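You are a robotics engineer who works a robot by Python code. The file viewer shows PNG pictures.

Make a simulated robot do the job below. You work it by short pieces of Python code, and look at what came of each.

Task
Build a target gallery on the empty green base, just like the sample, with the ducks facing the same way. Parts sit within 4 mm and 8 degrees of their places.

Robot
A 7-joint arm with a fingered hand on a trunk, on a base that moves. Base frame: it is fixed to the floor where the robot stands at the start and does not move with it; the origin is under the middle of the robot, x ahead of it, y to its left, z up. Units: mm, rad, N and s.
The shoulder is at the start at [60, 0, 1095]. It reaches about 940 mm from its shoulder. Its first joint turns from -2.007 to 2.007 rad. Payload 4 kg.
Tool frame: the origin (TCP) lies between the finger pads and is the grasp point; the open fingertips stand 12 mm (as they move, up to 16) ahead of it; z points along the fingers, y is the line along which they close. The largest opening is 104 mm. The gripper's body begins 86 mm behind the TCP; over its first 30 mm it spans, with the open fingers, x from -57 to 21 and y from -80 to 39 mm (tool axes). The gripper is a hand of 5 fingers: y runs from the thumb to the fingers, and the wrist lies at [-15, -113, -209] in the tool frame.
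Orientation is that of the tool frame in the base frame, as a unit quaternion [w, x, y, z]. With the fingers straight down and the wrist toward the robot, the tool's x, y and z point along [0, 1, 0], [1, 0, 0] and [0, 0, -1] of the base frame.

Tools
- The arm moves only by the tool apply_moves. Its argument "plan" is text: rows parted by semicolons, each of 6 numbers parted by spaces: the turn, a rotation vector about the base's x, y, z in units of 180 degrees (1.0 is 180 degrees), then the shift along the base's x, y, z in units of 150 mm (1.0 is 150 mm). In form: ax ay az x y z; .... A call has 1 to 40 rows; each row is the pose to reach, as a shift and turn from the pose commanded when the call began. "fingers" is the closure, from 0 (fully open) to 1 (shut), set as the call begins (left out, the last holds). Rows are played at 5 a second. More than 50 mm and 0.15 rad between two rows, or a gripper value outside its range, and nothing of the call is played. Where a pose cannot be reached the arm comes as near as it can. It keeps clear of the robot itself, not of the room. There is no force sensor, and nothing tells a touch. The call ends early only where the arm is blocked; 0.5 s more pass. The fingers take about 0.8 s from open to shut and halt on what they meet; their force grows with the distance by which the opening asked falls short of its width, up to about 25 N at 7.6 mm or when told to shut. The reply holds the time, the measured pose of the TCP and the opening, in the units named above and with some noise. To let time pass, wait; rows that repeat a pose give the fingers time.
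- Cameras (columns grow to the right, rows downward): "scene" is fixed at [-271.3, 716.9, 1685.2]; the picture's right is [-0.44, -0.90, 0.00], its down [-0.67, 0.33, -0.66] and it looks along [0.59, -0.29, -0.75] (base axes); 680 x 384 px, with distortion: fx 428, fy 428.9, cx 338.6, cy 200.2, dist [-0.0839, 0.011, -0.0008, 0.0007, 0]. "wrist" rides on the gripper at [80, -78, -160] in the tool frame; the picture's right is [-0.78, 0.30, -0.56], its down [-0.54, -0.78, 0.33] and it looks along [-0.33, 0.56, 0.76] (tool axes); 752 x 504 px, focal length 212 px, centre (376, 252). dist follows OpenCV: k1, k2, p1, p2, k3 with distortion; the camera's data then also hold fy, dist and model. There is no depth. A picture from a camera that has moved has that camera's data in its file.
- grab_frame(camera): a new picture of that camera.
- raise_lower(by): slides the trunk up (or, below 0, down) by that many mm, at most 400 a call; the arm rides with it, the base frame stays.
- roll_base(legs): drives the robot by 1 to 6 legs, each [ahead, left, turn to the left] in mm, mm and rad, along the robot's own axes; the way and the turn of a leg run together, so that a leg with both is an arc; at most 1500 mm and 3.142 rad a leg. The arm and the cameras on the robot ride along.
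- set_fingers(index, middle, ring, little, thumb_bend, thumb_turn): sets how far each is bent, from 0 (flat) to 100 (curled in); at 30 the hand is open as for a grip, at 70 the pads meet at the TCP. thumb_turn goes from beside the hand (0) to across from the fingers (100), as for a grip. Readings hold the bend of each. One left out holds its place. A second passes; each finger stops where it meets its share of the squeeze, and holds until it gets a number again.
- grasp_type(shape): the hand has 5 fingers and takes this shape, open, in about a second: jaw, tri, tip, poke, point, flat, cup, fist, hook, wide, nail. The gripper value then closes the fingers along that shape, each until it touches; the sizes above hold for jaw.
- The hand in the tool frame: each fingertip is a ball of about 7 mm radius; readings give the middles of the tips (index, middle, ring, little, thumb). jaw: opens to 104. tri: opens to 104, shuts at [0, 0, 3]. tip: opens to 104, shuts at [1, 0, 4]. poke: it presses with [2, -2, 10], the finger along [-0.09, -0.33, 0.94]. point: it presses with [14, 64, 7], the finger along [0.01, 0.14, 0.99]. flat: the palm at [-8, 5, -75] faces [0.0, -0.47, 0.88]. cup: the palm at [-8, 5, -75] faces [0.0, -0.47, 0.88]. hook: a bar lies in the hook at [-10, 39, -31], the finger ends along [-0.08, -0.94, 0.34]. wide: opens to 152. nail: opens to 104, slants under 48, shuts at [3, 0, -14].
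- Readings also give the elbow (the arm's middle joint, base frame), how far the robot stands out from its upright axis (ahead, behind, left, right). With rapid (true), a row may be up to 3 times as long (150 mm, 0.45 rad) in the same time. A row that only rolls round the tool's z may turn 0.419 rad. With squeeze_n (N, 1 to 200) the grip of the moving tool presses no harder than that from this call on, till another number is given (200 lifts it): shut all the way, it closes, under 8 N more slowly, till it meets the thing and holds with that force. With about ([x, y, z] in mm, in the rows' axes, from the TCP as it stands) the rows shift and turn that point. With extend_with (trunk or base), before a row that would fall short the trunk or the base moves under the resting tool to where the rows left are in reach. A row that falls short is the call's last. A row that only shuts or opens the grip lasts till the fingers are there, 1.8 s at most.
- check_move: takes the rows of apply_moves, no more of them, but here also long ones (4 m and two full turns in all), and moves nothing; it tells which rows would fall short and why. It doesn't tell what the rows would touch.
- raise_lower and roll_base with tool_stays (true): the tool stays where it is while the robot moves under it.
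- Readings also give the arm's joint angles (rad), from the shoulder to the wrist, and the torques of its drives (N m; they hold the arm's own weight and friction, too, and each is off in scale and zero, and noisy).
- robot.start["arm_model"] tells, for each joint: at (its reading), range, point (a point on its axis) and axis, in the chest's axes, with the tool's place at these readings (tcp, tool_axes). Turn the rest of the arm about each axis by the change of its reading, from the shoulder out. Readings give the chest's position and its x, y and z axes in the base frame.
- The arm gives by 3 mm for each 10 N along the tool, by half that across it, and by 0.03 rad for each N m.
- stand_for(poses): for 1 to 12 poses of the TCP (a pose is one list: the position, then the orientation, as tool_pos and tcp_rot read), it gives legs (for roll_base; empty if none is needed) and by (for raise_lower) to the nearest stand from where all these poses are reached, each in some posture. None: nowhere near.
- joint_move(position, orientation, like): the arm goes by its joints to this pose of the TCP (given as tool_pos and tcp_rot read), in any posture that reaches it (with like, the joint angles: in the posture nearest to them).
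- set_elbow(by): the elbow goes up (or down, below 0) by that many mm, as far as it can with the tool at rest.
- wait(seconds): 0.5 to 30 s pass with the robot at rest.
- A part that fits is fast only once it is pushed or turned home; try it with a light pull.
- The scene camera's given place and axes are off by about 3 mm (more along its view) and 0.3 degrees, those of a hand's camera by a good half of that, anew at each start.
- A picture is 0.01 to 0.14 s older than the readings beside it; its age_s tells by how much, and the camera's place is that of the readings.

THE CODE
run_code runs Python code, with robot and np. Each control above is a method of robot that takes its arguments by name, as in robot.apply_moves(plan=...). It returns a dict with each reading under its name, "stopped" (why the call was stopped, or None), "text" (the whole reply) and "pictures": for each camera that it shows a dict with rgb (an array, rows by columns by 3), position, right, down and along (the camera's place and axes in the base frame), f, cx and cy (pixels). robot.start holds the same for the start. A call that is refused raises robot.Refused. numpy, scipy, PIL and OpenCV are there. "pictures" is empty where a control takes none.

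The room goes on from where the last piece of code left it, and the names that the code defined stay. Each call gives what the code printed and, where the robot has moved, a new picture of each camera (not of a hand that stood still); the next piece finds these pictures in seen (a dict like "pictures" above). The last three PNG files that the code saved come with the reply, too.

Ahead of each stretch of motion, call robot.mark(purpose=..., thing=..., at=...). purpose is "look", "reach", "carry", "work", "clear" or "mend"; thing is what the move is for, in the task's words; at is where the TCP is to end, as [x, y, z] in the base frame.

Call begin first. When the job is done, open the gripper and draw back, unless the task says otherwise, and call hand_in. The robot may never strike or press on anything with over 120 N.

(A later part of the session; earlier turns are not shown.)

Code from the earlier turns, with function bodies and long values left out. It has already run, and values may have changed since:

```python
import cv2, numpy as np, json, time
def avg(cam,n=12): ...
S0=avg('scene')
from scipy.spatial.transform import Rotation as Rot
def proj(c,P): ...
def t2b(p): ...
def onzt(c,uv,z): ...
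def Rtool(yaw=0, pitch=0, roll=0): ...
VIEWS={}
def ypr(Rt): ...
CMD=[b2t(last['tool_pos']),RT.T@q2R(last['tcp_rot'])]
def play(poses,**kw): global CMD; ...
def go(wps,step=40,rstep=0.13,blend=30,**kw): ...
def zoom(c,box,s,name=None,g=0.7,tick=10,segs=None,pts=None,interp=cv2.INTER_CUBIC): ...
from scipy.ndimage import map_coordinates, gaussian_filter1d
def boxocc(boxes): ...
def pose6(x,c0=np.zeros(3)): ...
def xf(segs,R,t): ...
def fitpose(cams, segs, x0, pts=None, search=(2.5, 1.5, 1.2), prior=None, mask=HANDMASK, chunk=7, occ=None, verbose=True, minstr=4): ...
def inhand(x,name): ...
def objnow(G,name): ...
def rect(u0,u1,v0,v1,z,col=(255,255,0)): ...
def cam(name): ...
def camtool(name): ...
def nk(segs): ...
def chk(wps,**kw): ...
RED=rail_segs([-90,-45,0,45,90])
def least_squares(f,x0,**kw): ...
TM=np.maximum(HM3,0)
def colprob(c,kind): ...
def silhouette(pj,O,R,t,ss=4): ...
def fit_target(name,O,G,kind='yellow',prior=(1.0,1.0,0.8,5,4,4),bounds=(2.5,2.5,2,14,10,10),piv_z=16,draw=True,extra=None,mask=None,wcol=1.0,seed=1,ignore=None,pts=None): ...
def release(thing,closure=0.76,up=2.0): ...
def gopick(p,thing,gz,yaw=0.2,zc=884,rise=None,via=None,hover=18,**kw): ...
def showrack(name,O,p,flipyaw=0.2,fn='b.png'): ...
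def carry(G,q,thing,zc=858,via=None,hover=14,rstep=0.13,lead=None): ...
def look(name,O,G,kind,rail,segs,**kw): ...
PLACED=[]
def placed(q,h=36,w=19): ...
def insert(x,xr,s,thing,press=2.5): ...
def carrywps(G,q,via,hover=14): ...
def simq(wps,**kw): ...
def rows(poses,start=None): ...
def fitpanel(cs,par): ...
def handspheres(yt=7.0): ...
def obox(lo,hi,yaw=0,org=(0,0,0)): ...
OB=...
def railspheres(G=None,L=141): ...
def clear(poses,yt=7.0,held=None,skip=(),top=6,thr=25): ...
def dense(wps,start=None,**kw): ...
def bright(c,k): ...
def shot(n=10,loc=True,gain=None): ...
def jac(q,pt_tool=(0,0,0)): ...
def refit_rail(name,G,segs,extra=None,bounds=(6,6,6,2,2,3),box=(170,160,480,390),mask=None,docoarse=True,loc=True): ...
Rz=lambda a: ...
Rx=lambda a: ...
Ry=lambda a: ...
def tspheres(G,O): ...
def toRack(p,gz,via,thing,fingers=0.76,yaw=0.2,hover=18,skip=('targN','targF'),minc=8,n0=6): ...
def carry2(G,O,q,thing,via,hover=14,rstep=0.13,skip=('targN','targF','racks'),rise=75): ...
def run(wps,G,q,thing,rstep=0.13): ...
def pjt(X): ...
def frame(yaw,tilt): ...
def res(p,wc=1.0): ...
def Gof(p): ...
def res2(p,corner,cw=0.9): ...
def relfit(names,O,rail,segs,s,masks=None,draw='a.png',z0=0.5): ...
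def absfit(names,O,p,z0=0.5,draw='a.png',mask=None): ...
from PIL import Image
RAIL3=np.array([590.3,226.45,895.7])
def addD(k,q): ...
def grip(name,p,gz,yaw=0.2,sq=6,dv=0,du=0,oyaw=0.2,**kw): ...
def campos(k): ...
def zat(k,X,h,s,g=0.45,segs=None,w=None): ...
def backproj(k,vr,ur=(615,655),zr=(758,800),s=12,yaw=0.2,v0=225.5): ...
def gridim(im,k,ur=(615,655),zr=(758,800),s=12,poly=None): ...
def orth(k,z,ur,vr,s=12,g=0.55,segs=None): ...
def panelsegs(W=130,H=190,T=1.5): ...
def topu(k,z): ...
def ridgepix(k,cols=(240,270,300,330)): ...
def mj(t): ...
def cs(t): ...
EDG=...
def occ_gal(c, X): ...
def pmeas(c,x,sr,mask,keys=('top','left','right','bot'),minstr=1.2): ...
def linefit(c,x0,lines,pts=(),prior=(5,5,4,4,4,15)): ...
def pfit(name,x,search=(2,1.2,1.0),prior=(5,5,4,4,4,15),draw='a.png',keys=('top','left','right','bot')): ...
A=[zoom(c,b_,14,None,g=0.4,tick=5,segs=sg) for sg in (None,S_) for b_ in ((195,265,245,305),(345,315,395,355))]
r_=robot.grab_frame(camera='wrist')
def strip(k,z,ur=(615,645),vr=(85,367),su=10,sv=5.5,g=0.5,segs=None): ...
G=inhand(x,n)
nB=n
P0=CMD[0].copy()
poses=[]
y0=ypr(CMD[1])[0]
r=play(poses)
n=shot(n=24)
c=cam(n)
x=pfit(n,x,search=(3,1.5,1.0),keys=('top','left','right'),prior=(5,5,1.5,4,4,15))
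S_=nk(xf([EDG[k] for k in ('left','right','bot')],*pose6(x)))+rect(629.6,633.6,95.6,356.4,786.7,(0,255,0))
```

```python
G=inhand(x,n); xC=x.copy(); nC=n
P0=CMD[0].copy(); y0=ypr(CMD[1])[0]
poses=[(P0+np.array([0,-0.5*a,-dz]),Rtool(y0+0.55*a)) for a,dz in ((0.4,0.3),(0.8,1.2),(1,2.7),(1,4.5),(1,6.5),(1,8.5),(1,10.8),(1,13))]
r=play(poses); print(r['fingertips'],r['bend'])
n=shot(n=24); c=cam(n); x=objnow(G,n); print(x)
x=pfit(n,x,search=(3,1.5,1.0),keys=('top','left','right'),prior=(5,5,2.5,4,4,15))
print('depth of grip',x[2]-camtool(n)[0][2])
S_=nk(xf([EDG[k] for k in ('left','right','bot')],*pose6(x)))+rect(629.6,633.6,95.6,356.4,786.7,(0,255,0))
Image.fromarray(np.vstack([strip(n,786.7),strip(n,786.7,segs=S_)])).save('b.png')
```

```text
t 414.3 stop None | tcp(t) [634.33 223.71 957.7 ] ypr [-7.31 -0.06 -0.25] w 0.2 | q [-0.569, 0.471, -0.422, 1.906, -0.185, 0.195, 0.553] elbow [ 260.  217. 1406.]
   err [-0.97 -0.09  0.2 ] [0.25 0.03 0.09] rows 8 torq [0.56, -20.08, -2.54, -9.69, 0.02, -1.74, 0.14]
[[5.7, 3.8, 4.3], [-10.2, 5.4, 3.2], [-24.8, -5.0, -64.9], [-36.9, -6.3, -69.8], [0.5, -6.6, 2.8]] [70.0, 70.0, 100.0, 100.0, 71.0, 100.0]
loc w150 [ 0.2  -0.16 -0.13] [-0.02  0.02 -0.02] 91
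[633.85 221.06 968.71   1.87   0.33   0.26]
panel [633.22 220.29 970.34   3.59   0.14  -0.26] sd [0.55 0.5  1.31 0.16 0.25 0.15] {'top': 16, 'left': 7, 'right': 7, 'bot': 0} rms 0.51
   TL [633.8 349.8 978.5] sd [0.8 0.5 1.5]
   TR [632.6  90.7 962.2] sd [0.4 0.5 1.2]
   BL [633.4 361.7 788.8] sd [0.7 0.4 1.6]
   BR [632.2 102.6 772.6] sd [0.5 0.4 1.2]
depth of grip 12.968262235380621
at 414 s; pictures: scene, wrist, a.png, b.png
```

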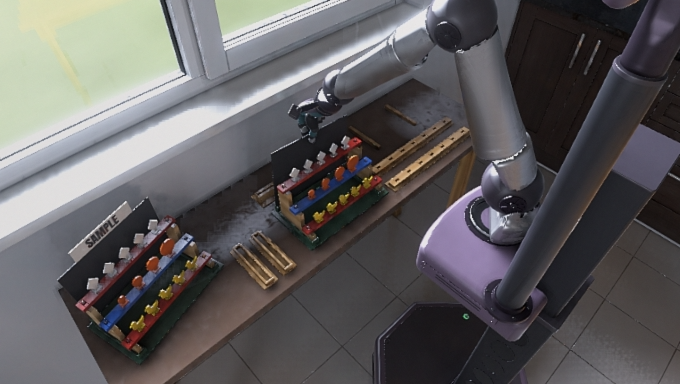

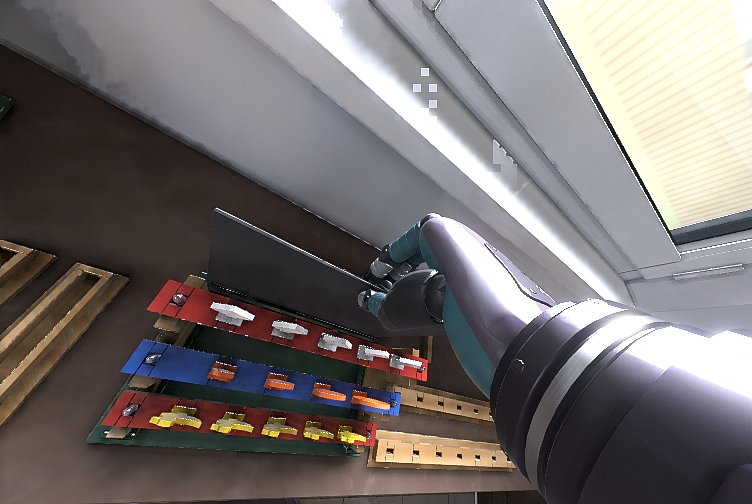

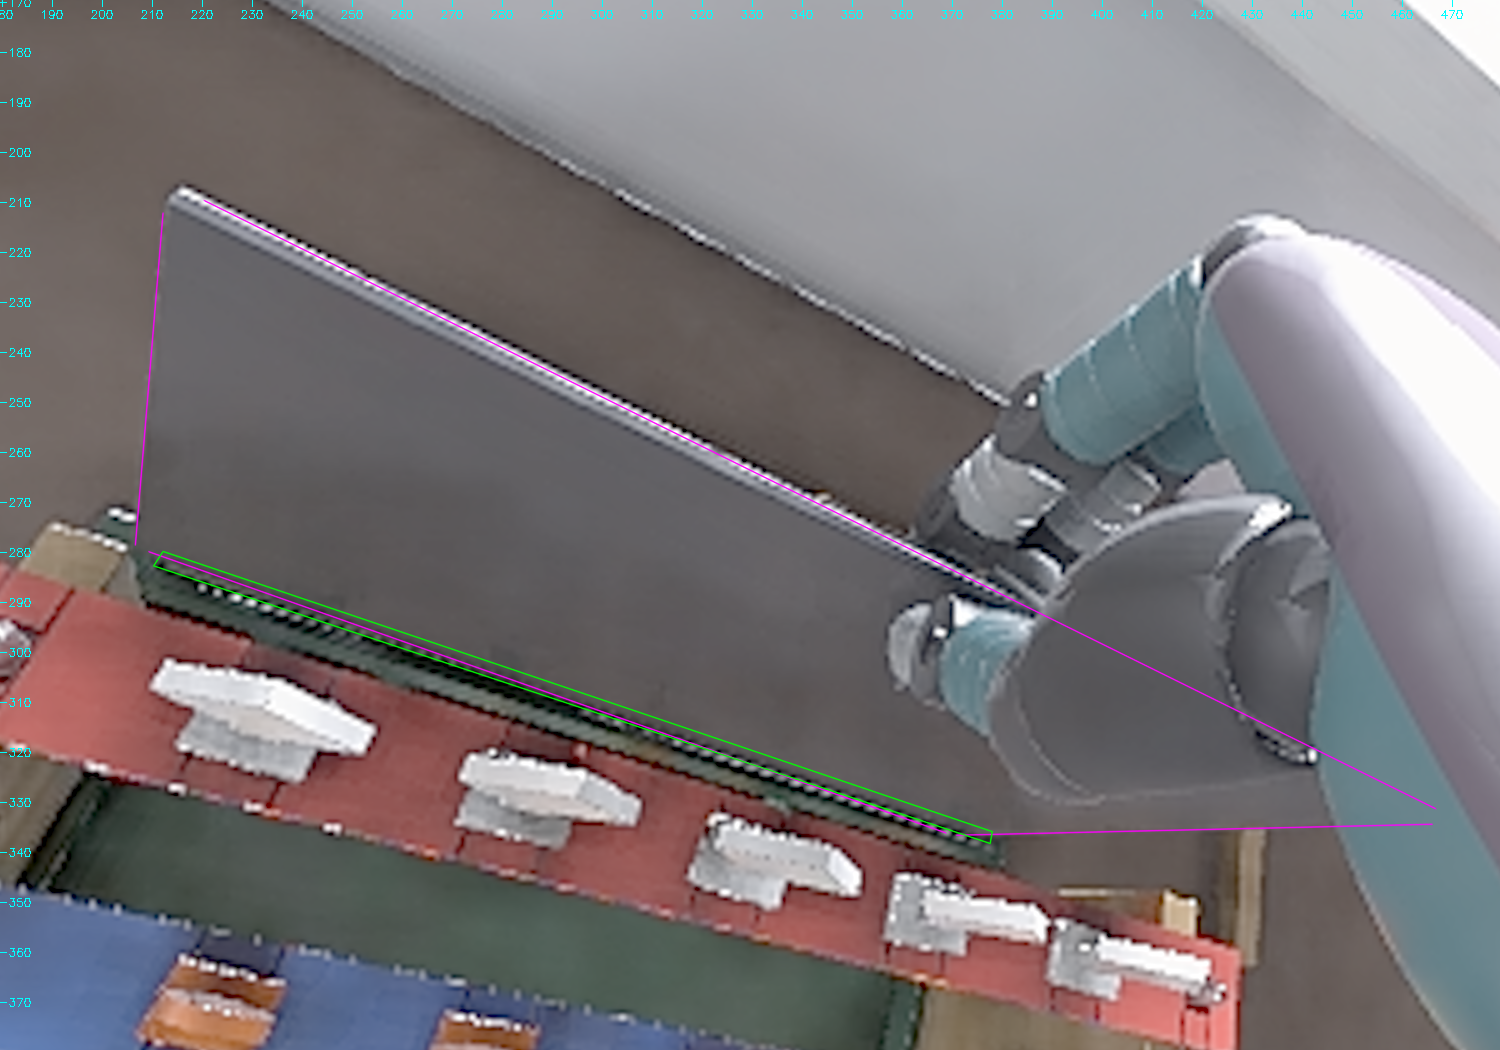

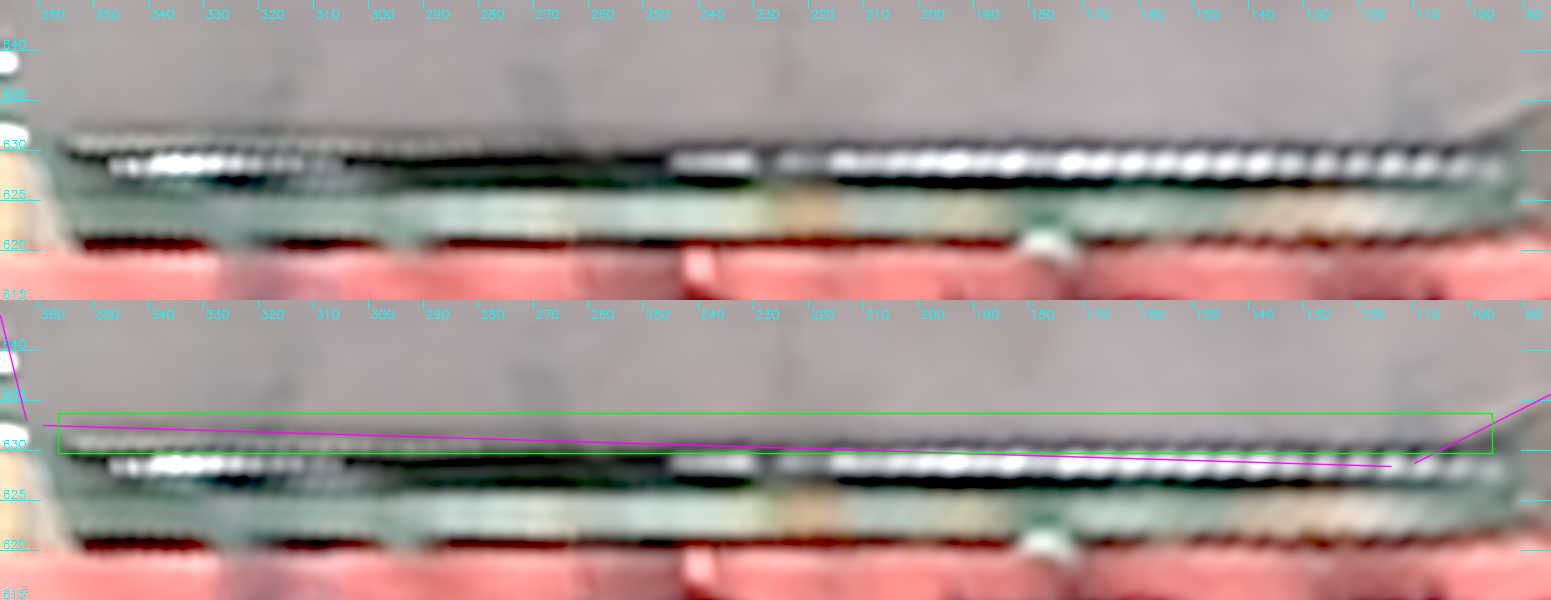

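```python
G=inhand(x,n); xD=x.copy(); nD=n
P0=CMD[0].copy(); R0=CMD[1].copy()
Ru=lambda a: Rot.from_euler('x',a,degrees=True).as_matrix()
poses=[(P0+np.array([-1.0*a,-4.2*a,2.8*b]),Ru(-1.1*a)@R0) for a,b in ((0.1,0.4),(0.35,0.8),(0.65,1),(0.9,1),(1,1))]
r=play(poses); print(r['fingertips'],r['bend'])
n=shot(n=24); c=cam(n); x=objnow(G,n); print(x)
x=pfit(n,x,search=(3,1.5,1.0),keys=('top','left','right'),prior=(5,5,1.0,4,4,15))
print('depth of grip',x[2]-camtool(n)[0][2])
S_=nk(xf([EDG[k] for k in ('left','right','bot')],*pose6(x)))+rect(629.6,633.6,95.6,356.4,786.7,(0,255,0))
A=[zoom(c,b_,14,None,g=0.4,tick=5,segs=sg) for sg in (None,S_) for b_ in ((190,260,240,300),(350,315,400,355))]
Image.fromarray(np.vstack([np.hstack(A[:2]),np.hstack(A[2:])])).save('b.png')
```

```text
t 415.8 stop None | tcp(t) [633.29 218.17 960.3 ] ypr [-7.3   0.14  1.23] w 0.2 | q [-0.602, 0.469, -0.459, 1.904, -0.206, 0.209, 0.565] elbow [ 258.  219. 1407.]
   err [-1.01 -1.43  0.  ] [-0.14  0.02  0.09] rows 5 torq [0.34, -19.22, -3.78, -9.93, -0.19, -1.68, 0.23]
[[5.1, 4.4, 4.4], [-12.1, 6.6, 3.1], [-24.8, -5.0, -64.9], [-36.9, -6.3, -69.8], [1.0, -6.4, 2.8]] [71.0, 70.0, 100.0, 100.0, 71.0, 100.0]
loc w151 [0.51 0.37 0.03] [ 0.02  0.02 -0.06] 95
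[632.03 216.04 973.15   2.15   0.17  -0.3 ]
panel [632.01 217.57 972.92   3.25  -0.15  -0.31] sd [0.4  0.37 0.86 0.18 0.26 0.12] {'top': 16, 'left': 6, 'right': 5, 'bot': 0} rms 0.41
   TL [632.7 347.2 980.3] sd [0.6 0.4 1.1]
   TR [631.3  88.  965.6] sd [0.4 0.4 0.8]
   BL [633.2 357.9 790.6] sd [0.8 0.4 1.1]
   BR [631.8  98.7 775.9] sd [0.6 0.4 0.8]
depth of grip 12.807608499231605
at 416 s; pictures: scene, wrist, a.png, b.png
```

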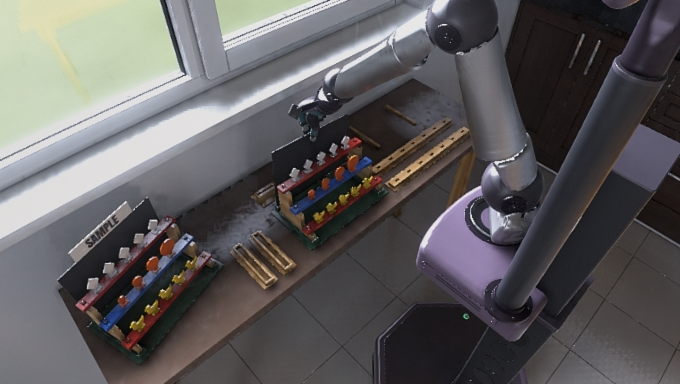

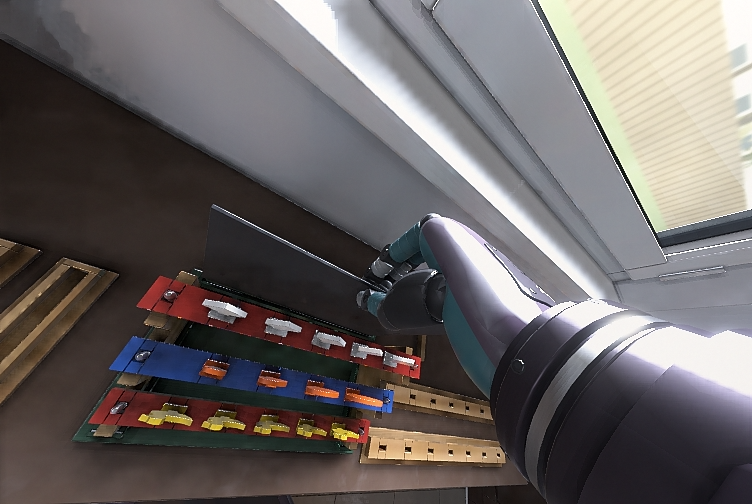

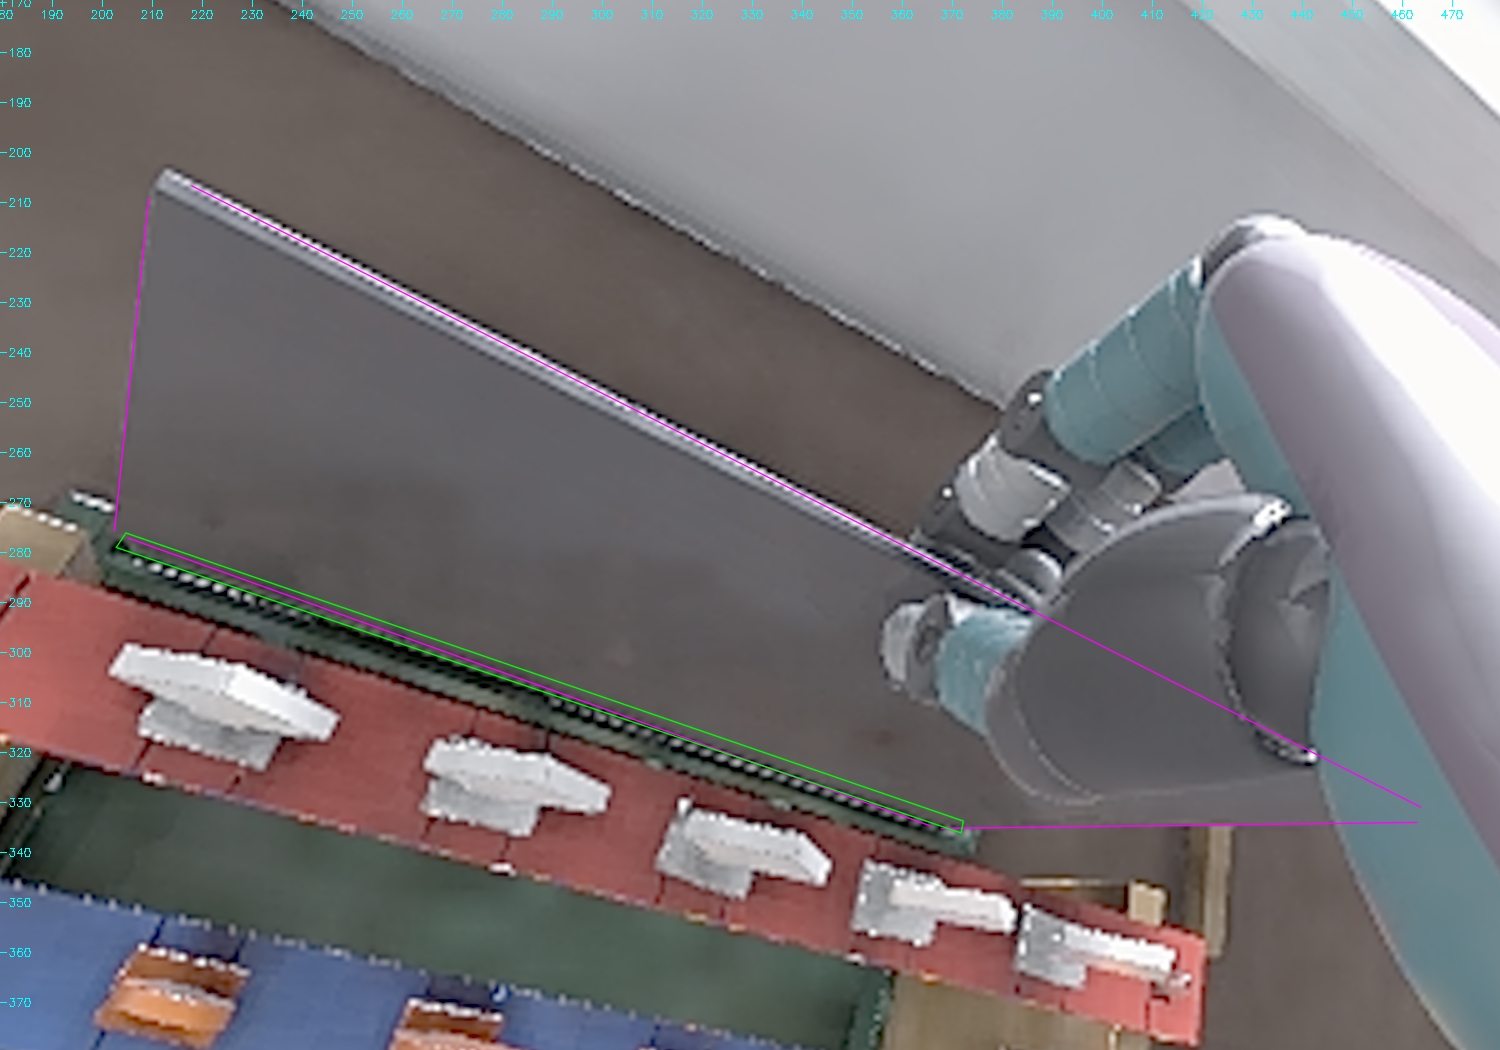

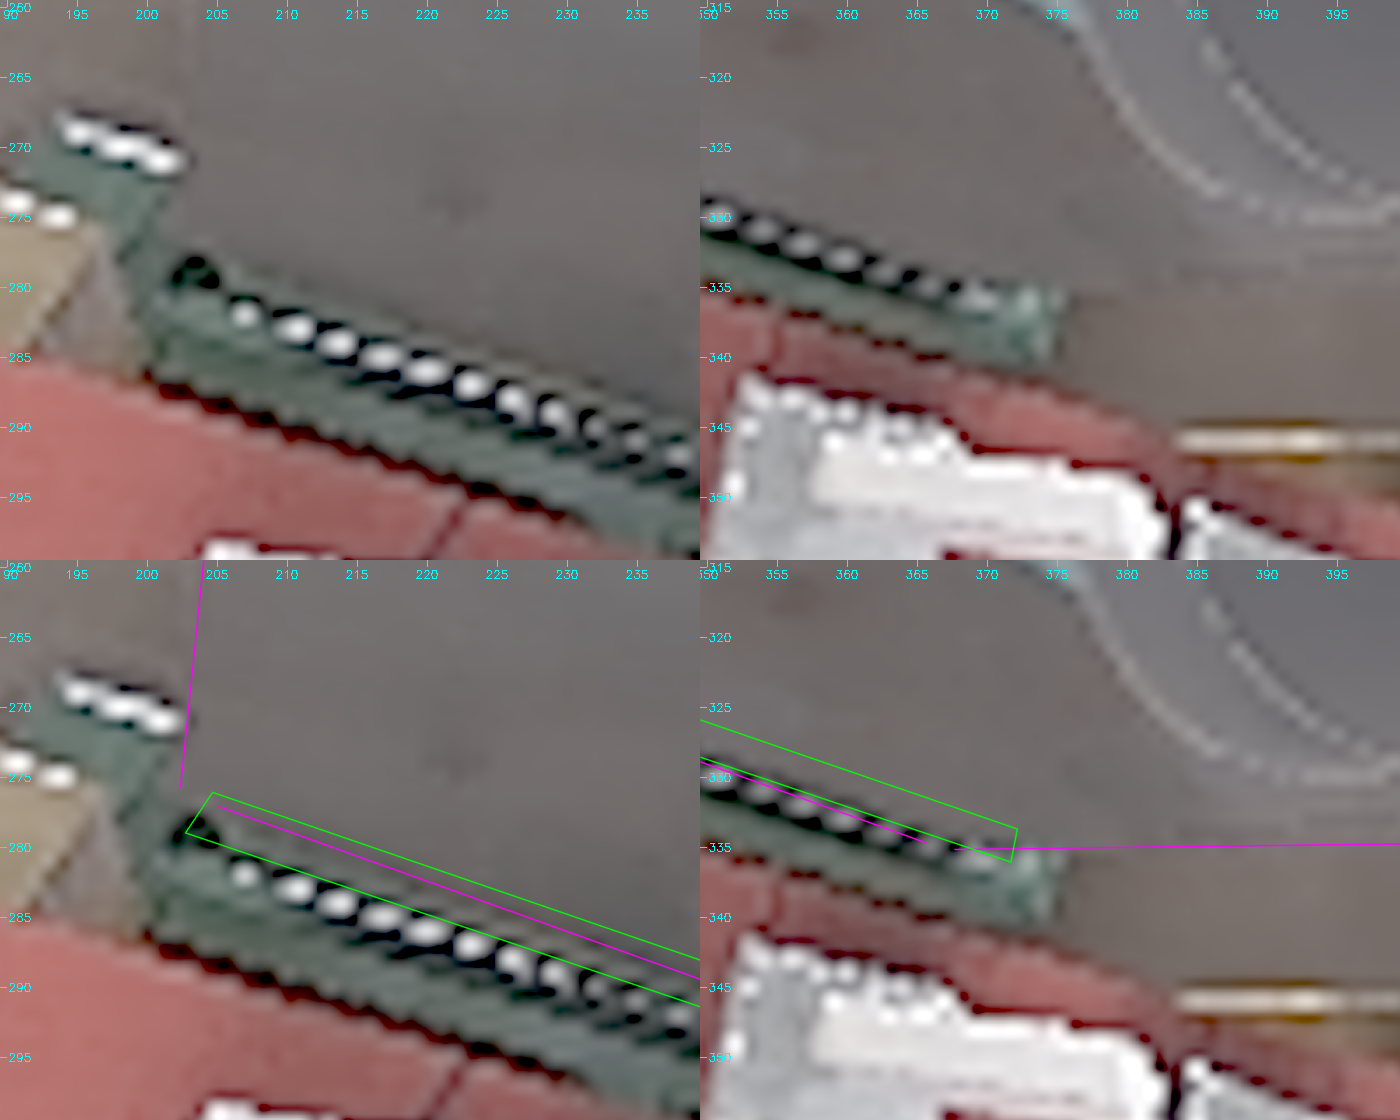

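```python
G=inhand(x,n); xE=x.copy(); nE=n
P0=CMD[0].copy(); R0=CMD[1].copy()
Rzz=lambda a: Rot.from_euler('z',a,degrees=True).as_matrix()
poses=[(P0+np.array([-0.6*a,-4.0*a,-0.5*a]),Ru(-0.9*a)@Rzz(3.0*a)@R0) for a in (0.12,0.38,0.68,0.92,1)]
r=play(poses); print(r['fingertips'],r['bend'])
n=shot(n=24); c=cam(n); x=xE+[0,-4,-0.5,0.3,0,0]; print(x)
x=pfit(n,x,search=(3,1.5,1.0),keys=('top','left','right'),prior=(5,5,1.0,4,4,15))
print('depth of grip',x[2]-camtool(n)[0][2],camtool(n)[0])
def ends(n,x):
    c=cam(n); S_=nk(xf([EDG[k] for k in ('left','right','bot')],*pose6(x)))+rect(629.6,633.6,95.6,356.4,786.7,(0,255,0)); bs=[]
    for v in (350,105):
        uv=proj(c,t2b(np.array([631.6,v,786.7]))); bs.append((int(uv[0])-22,int(uv[1])-22,int(uv[0])+28,int(uv[1])+18))
    A=[zoom(c,b_,14,None,g=0.4,tick=5,segs=sg) for sg in (None,S_) for b_ in bs]
    Image.fromarray(np.vstack([np.hstack(A[:2]),np.hstack(A[2:])])).save('b.png')
ends(n,x)
```

```text
t 417.4 stop None | tcp(t) [632.6 216.6 959.6] ypr [-4.46 -0.07  2.11] w 0.2 | q [-0.545, 0.459, -0.407, 1.909, -0.213, 0.199, 0.501] elbow [ 261.  212. 1410.]
   err [-1.1  1.  -0.2] [-0.1   0.28 -0.07] rows 5 torq [1.01, -20.33, -3.25, -9.55, -0.26, -1.83, 0.06]
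[[5.0, 5.1, 4.3], [-12.2, 6.4, 3.1], [-24.8, -5.0, -64.9], [-36.9, -6.3, -69.8], [0.2, -6.1, 2.9]] [70.0, 70.0, 100.0, 100.0, 72.0, 100.0]
loc w152 [ 0.47 -0.05 -0.02] [-0.02 -0.05 -0.06] 106
[632.01 213.57 972.42   3.55  -0.15  -0.31]
panel [632.26 214.49 972.18   3.22   0.03  -0.21] sd [0.35 0.34 0.78 0.15 0.22 0.12] {'top': 16, 'left': 7, 'right': 6, 'bot': 0} rms 0.43
   TL [632.7 344.1 979.5] sd [0.5 0.4 0.9]
   TR [631.8  84.9 964.9] sd [0.3 0.3 0.7]
   BL [632.7 354.8 789.8] sd [0.7 0.3 1. ]
   BR [631.7  95.6 775.2] sd [0.5 0.4 0.7]
depth of grip 12.463839292850594 [633.23 216.09 959.72]
at 417 s; pictures: scene, wrist, a.png, b.png
```

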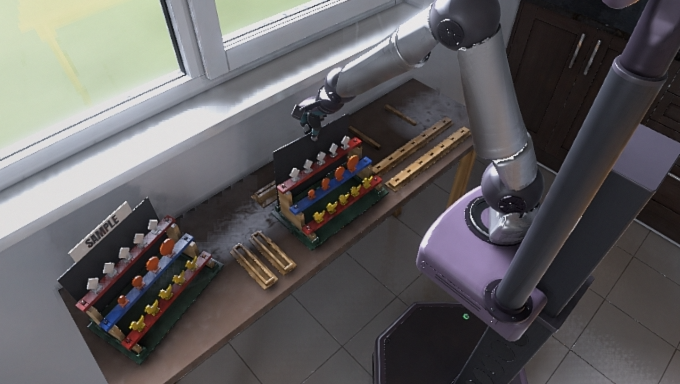

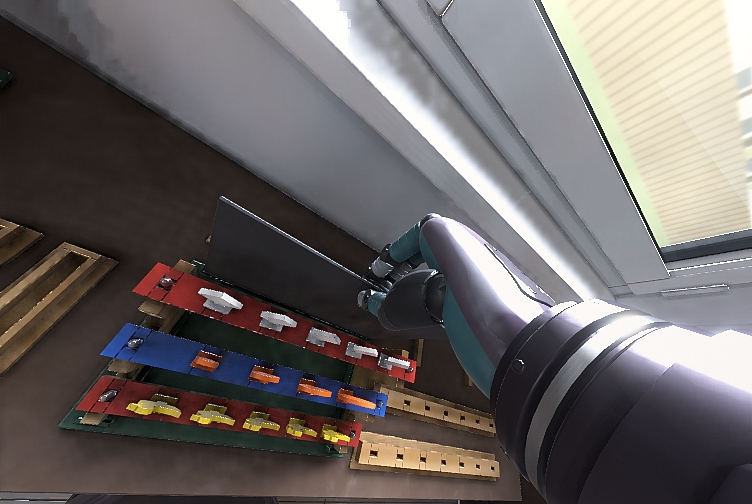

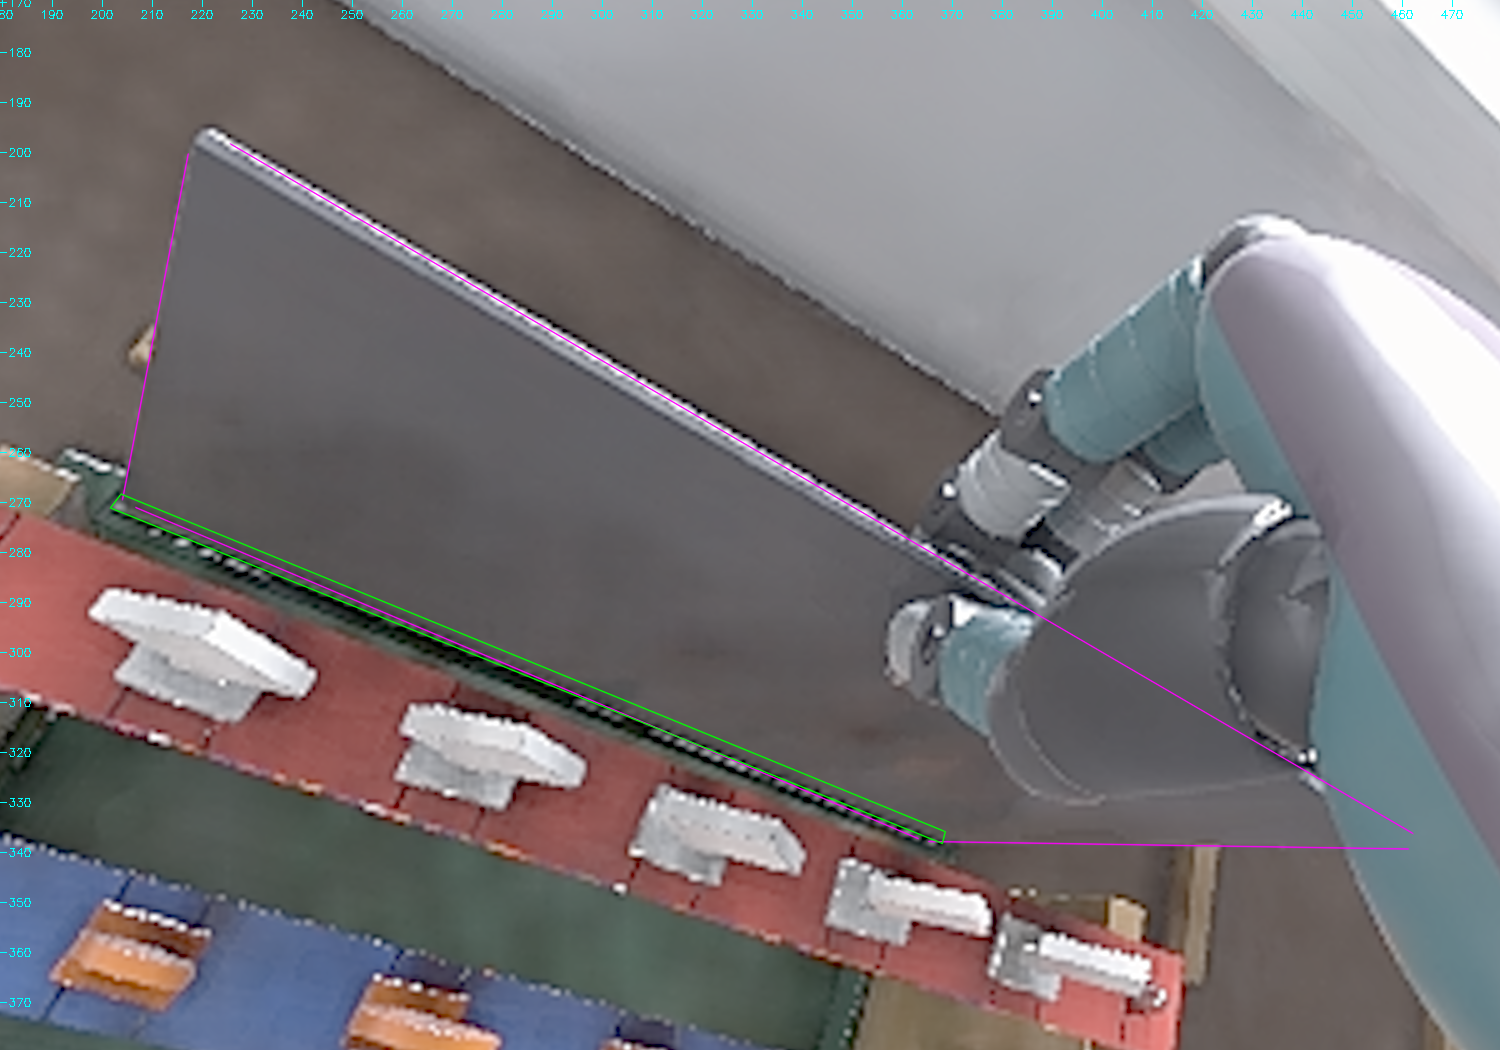

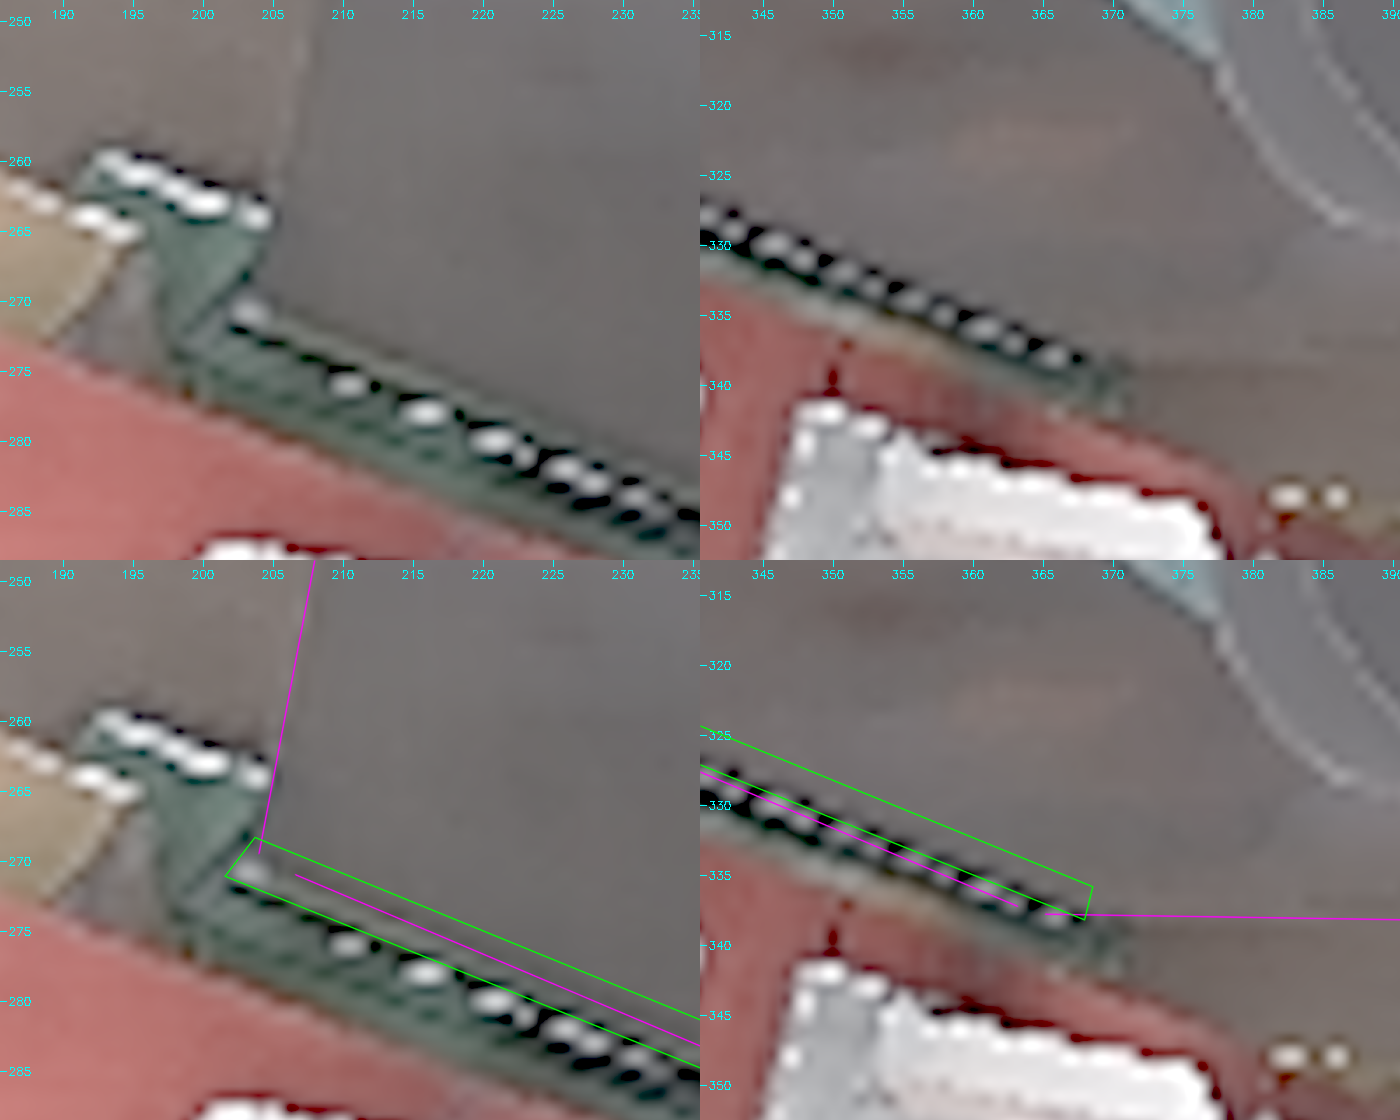

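```python
xF=x.copy(); nF=n
P0=CMD[0].copy(); R0=CMD[1].copy()
pth=[(0,-1.2),(0,-3.2),(0,-5.4),(0.6,-7.6),(2.2,-10),(4.8,-12.5),(7.4,-15),(9.6,-17.5),(11,-20),(11.4,-22)]
poses=[(P0+np.array([-0.4*i/9,dv,dz]),Rzz(1.0*min(1,i/3))@R0) for i,(dv,dz) in enumerate(pth)]
r=play(poses); print(r['fingertips'],r['bend'])
n=shot(n=24); c=cam(n); x=np.array([631.5,226,954,0,0,0.2])
x=pfit(n,x,search=(4,2,1.0),keys=('top','left','right'),prior=(5,5,4.0,4,4,15))
print('depth of grip',x[2]-camtool(n)[0][2],camtool(n)[0])
ends(n,x)
```

```text
t 419.7 stop None | tcp(t) [632.25 225.8  942.9 ] ypr [-3.47  0.06  2.29] w 0.2 | q [-0.569, 0.504, -0.412, 1.911, -0.208, 0.154, 0.515] elbow [ 271.  224. 1401.]
   err [-1.05 -1.2   5.1 ] [-0.29  0.17 -0.08] rows 10 torq [0.42, -12.86, -2.44, -4.6, -0.11, -0.41, 0.01]
[[5.9, 4.6, 3.5], [-6.8, 5.7, 2.8], [-24.8, -5.0, -64.9], [-36.9, -6.3, -69.8], [-2.0, -5.5, 3.0]] [70.0, 71.0, 100.0, 100.0, 72.0, 100.0]
loc w153 [ 0.32  0.28 -0.04] [ 0.05 -0.04  0.07] 47
panel [632.78 225.8  954.34  -0.38   0.67   0.04] sd [0.7  0.67 1.53 0.27 0.33 0.19] {'top': 16, 'left': 6, 'right': 5, 'bot': 0} rms 0.37
   TL [632.7 355.6 953.5] sd [1.  0.7 2. ]
   TR [632.9  96.  955.2] sd [0.5 0.7 1.3]
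   BL [630.5 354.3 763.5] sd [0.8 0.5 1.9]
   BR [630.7  94.7 765.2] sd [0.7 0.4 1.2]
depth of grip 11.318626171052756 [632.8  226.62 943.02]
at 420 s; pictures: scene, wrist, a.png, b.png
```

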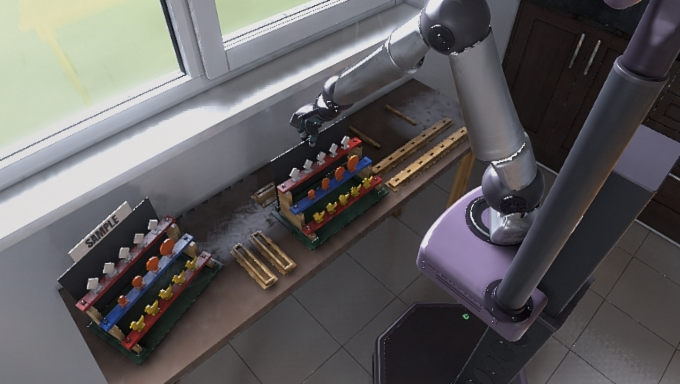

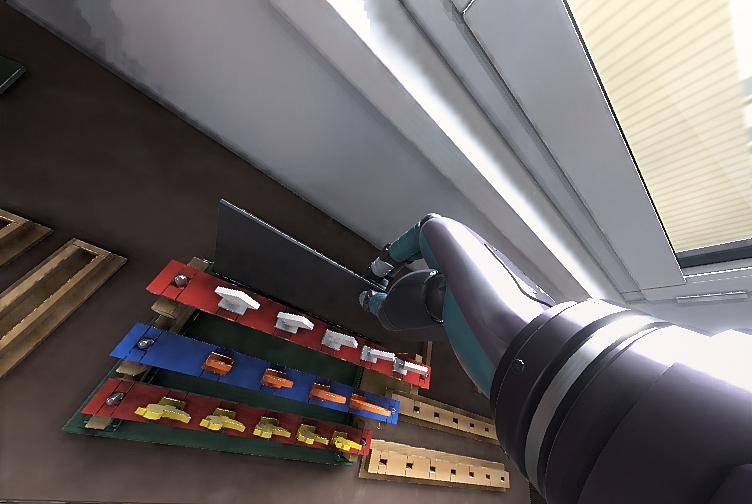

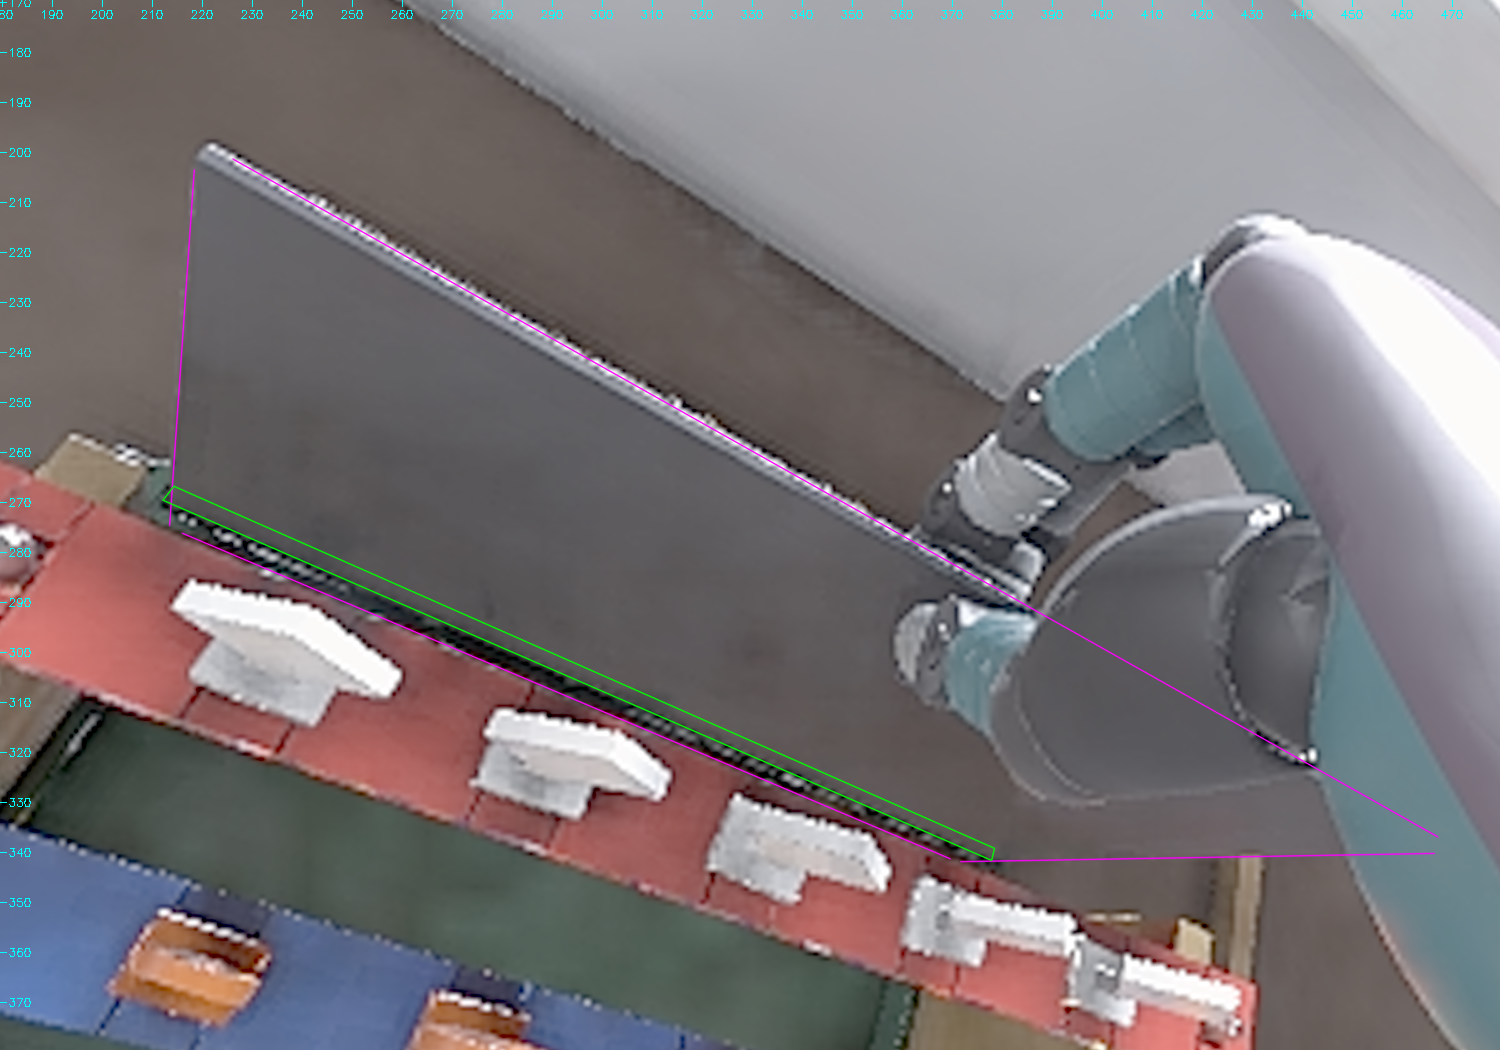

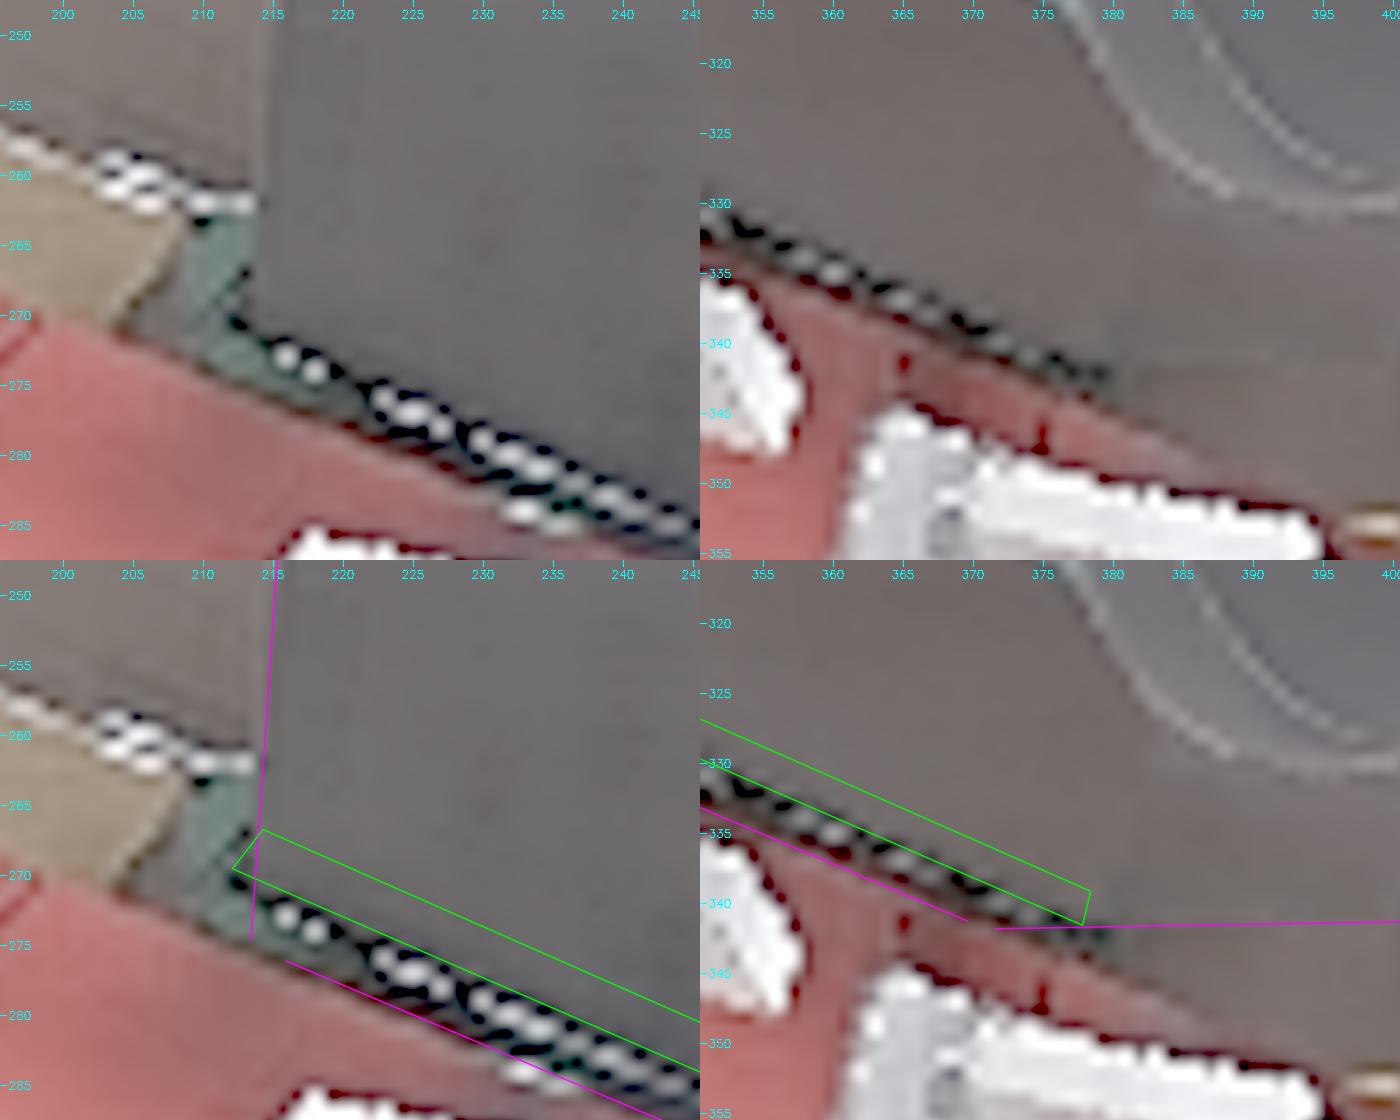

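```python
sG=avg('scene',30); nG=n
def ridge_off(c,u,z,vr,neg=True,yaw=0.0):
    # offset (px, across the line) of the bright top edge from the line at depth u, height z
    A=np.array([u-(vr[0]-226)*np.radians(yaw),vr[0],z]);B=np.array([u-(vr[1]-226)*np.radians(yaw),vr[1],z]); ts=np.linspace(0,1,60)
    uv=proj(c,t2b(A+ts[:,None]*(B-A))); e=uv[-1]-uv[0]; e/=np.linalg.norm(e); nn=np.array([-e[1],e[0]]); offs=np.arange(-5,5.01,0.05)
    g=(uv[:,None]+offs[None,:,None]*nn).astype(np.float32); pr=cv2.remap(c['f32'].astype(np.float32).mean(2),g[...,0],g[...,1],cv2.INTER_CUBIC).mean(0)
    gr=gaussian_filter1d(pr,6,order=1); i=gr.argmin(); return offs[i]   # the steep step from the bright edge to the dark face
def solve_top(sc_,wn,vrs,u0=631,z0=955):
    out=[]
    for vr in vrs:
        b_s=ridge_off(S0,696.9,953.2,(vr[0]+13,vr[1]+13))
        def f(p): return [ridge_off(sc_,p[0],p[1],vr,yaw=0.18)-b_s]
        out.append((vr,b_s,f([u0,z0])[0],f([u0+3,z0])[0],f([u0,z0+3])[0]))
    return out
for o in solve_top(sG,nG,[(350,290),(180,110)]): print(o)
def wtop(k,z,vs=(340,310,280)):
    c=cam(k); out=[]
    for v in vs:
        us=np.arange(camtool(k)[0][0]-15,camtool(k)[0][0]+15,0.1); pr=0
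        for dv in np.arange(-10,10.1,1):
            uv=proj(c,t2b(np.stack([us,np.full_like(us,v+dv),np.full_like(us,z)],-1))).astype(np.float32)
            pr=pr+cv2.remap(c['f32'].astype(np.float32).mean(2),uv[None,:,0],uv[None,:,1],cv2.INTER_CUBIC)[0]
        out.append(float(round(us[pr.argmax()],1)))
    return out
print(wtop(nG,954),wtop(nG,957))
```

```text
((350, 290), np.float64(0.6499999999999799), np.float64(-0.34999999999999876), np.float64(0.4999999999999982), np.float64(0.4499999999999984))
((180, 110), np.float64(0.29999999999998117), np.float64(-0.2499999999999991), np.float64(0.549999999999998), np.float64(0.4999999999999982))
[633.5, 633.6, 633.8] [632.0, 632.1, 632.3]
at 420 s; pictures: none, as the robot has not moved
```

```python
OB['panel2']=obox([627,95,764],[636,357,957])
Pend=np.array([500,215,1060.])
robot.mark(purpose='clear',thing='black back panel',at=t2b(Pend).tolist())
r=play([(CMD[0]+[0,0,3],CMD[1]),(CMD[0]+[0,0,4.5],CMD[1])],fingers=0.74); print(r['fingertips'])
n=shot(n=20); nH=n; print(wtop(n,956.4))
wps=[(CMD[0]+[0,0,52],None,18),(Pend,Rtool(0),35)]
clear(dense(wps,blend=20),21.5,thr=25); ok=chk(wps,blend=20); print(ok)
```

```text
t 420.6 stop None | tcp(t) [632.43 227.1  941.7 ] ypr [-3.15 -0.09  2.11] w 24.4 | q [-0.567, 0.506, -0.41, 1.913, -0.208, 0.154, 0.515] elbow [ 273.  223. 1401.]
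   err [-0.87  0.1  -0.6 ] [-0.11  0.31  0.24] rows 2 torq [0.61, -15.37, -2.01, -5.5, -0.1, -0.71, -0.01]
[[6.9, 19.9, 4.3], [-7.0, 20.5, 3.9], [-24.9, -7.3, -60.4], [-36.8, -8.2, -65.4], [-1.1, -21.3, 1.9]]
loc w154 [ 0.36 -0.22 -0.35] [-0.06 -0.05 -0.23] 68
[637.3, 637.4, 637.4]
    panel2 (7.2, 'thumb', [633, 227, 957])
    m3 (12.9, 'thumb', [633, 227, 945])
True
at 421 s; pictures: scene, wrist
```

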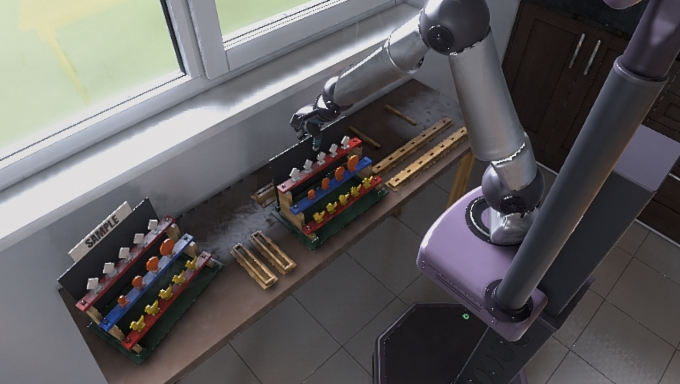

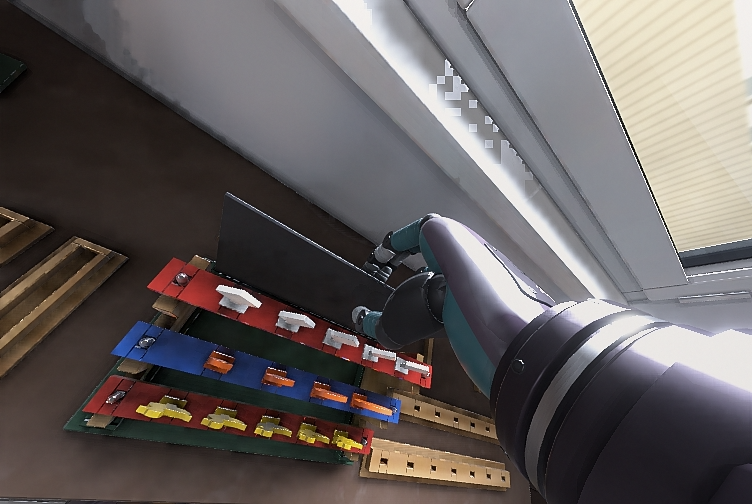

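```python
r=go(wps,blend=20); print(r['fingertips'])
n=shot(n=24); nZ=n; sZ=avg('scene',30)
zoom(cam(n),(130,140,480,400),4.5,'a.png',g=0.6,tick=0)
A=[zoom(sZ,b_,5,None,g=0.65,tick=0) for b_ in ((50,190,230,370),(245,100,425,280))]
Image.fromarray(np.hstack(A)).save('b.png')
```

```text
t 422.9 stop None | tcp(t) [ 499.45  216.69 1061.  ] ypr [ 0.03 -0.16 -0.02] w 28.3 | q [-0.738, -0.12, -0.447, 2.197, -0.499, 0.475, 0.663] elbow [  94.  102. 1442.]
   err [-0.55  1.69  1.  ] [0.02 0.16 0.03] rows 8 torq [0.07, -5.64, -0.15, -7.47, -0.21, -0.66, -0.03]
[[9.5, 20.5, 4.4], [-8.8, 20.8, 3.9], [-25.1, -6.2, -55.8], [-37.0, -8.6, -62.0], [-0.4, -21.9, 2.6]]
loc w155 [-0.29 -0.34 -0.35] [-0.05 -0.04  0.  ] 119
at 423 s; pictures: scene, wrist, a.png, b.png
```

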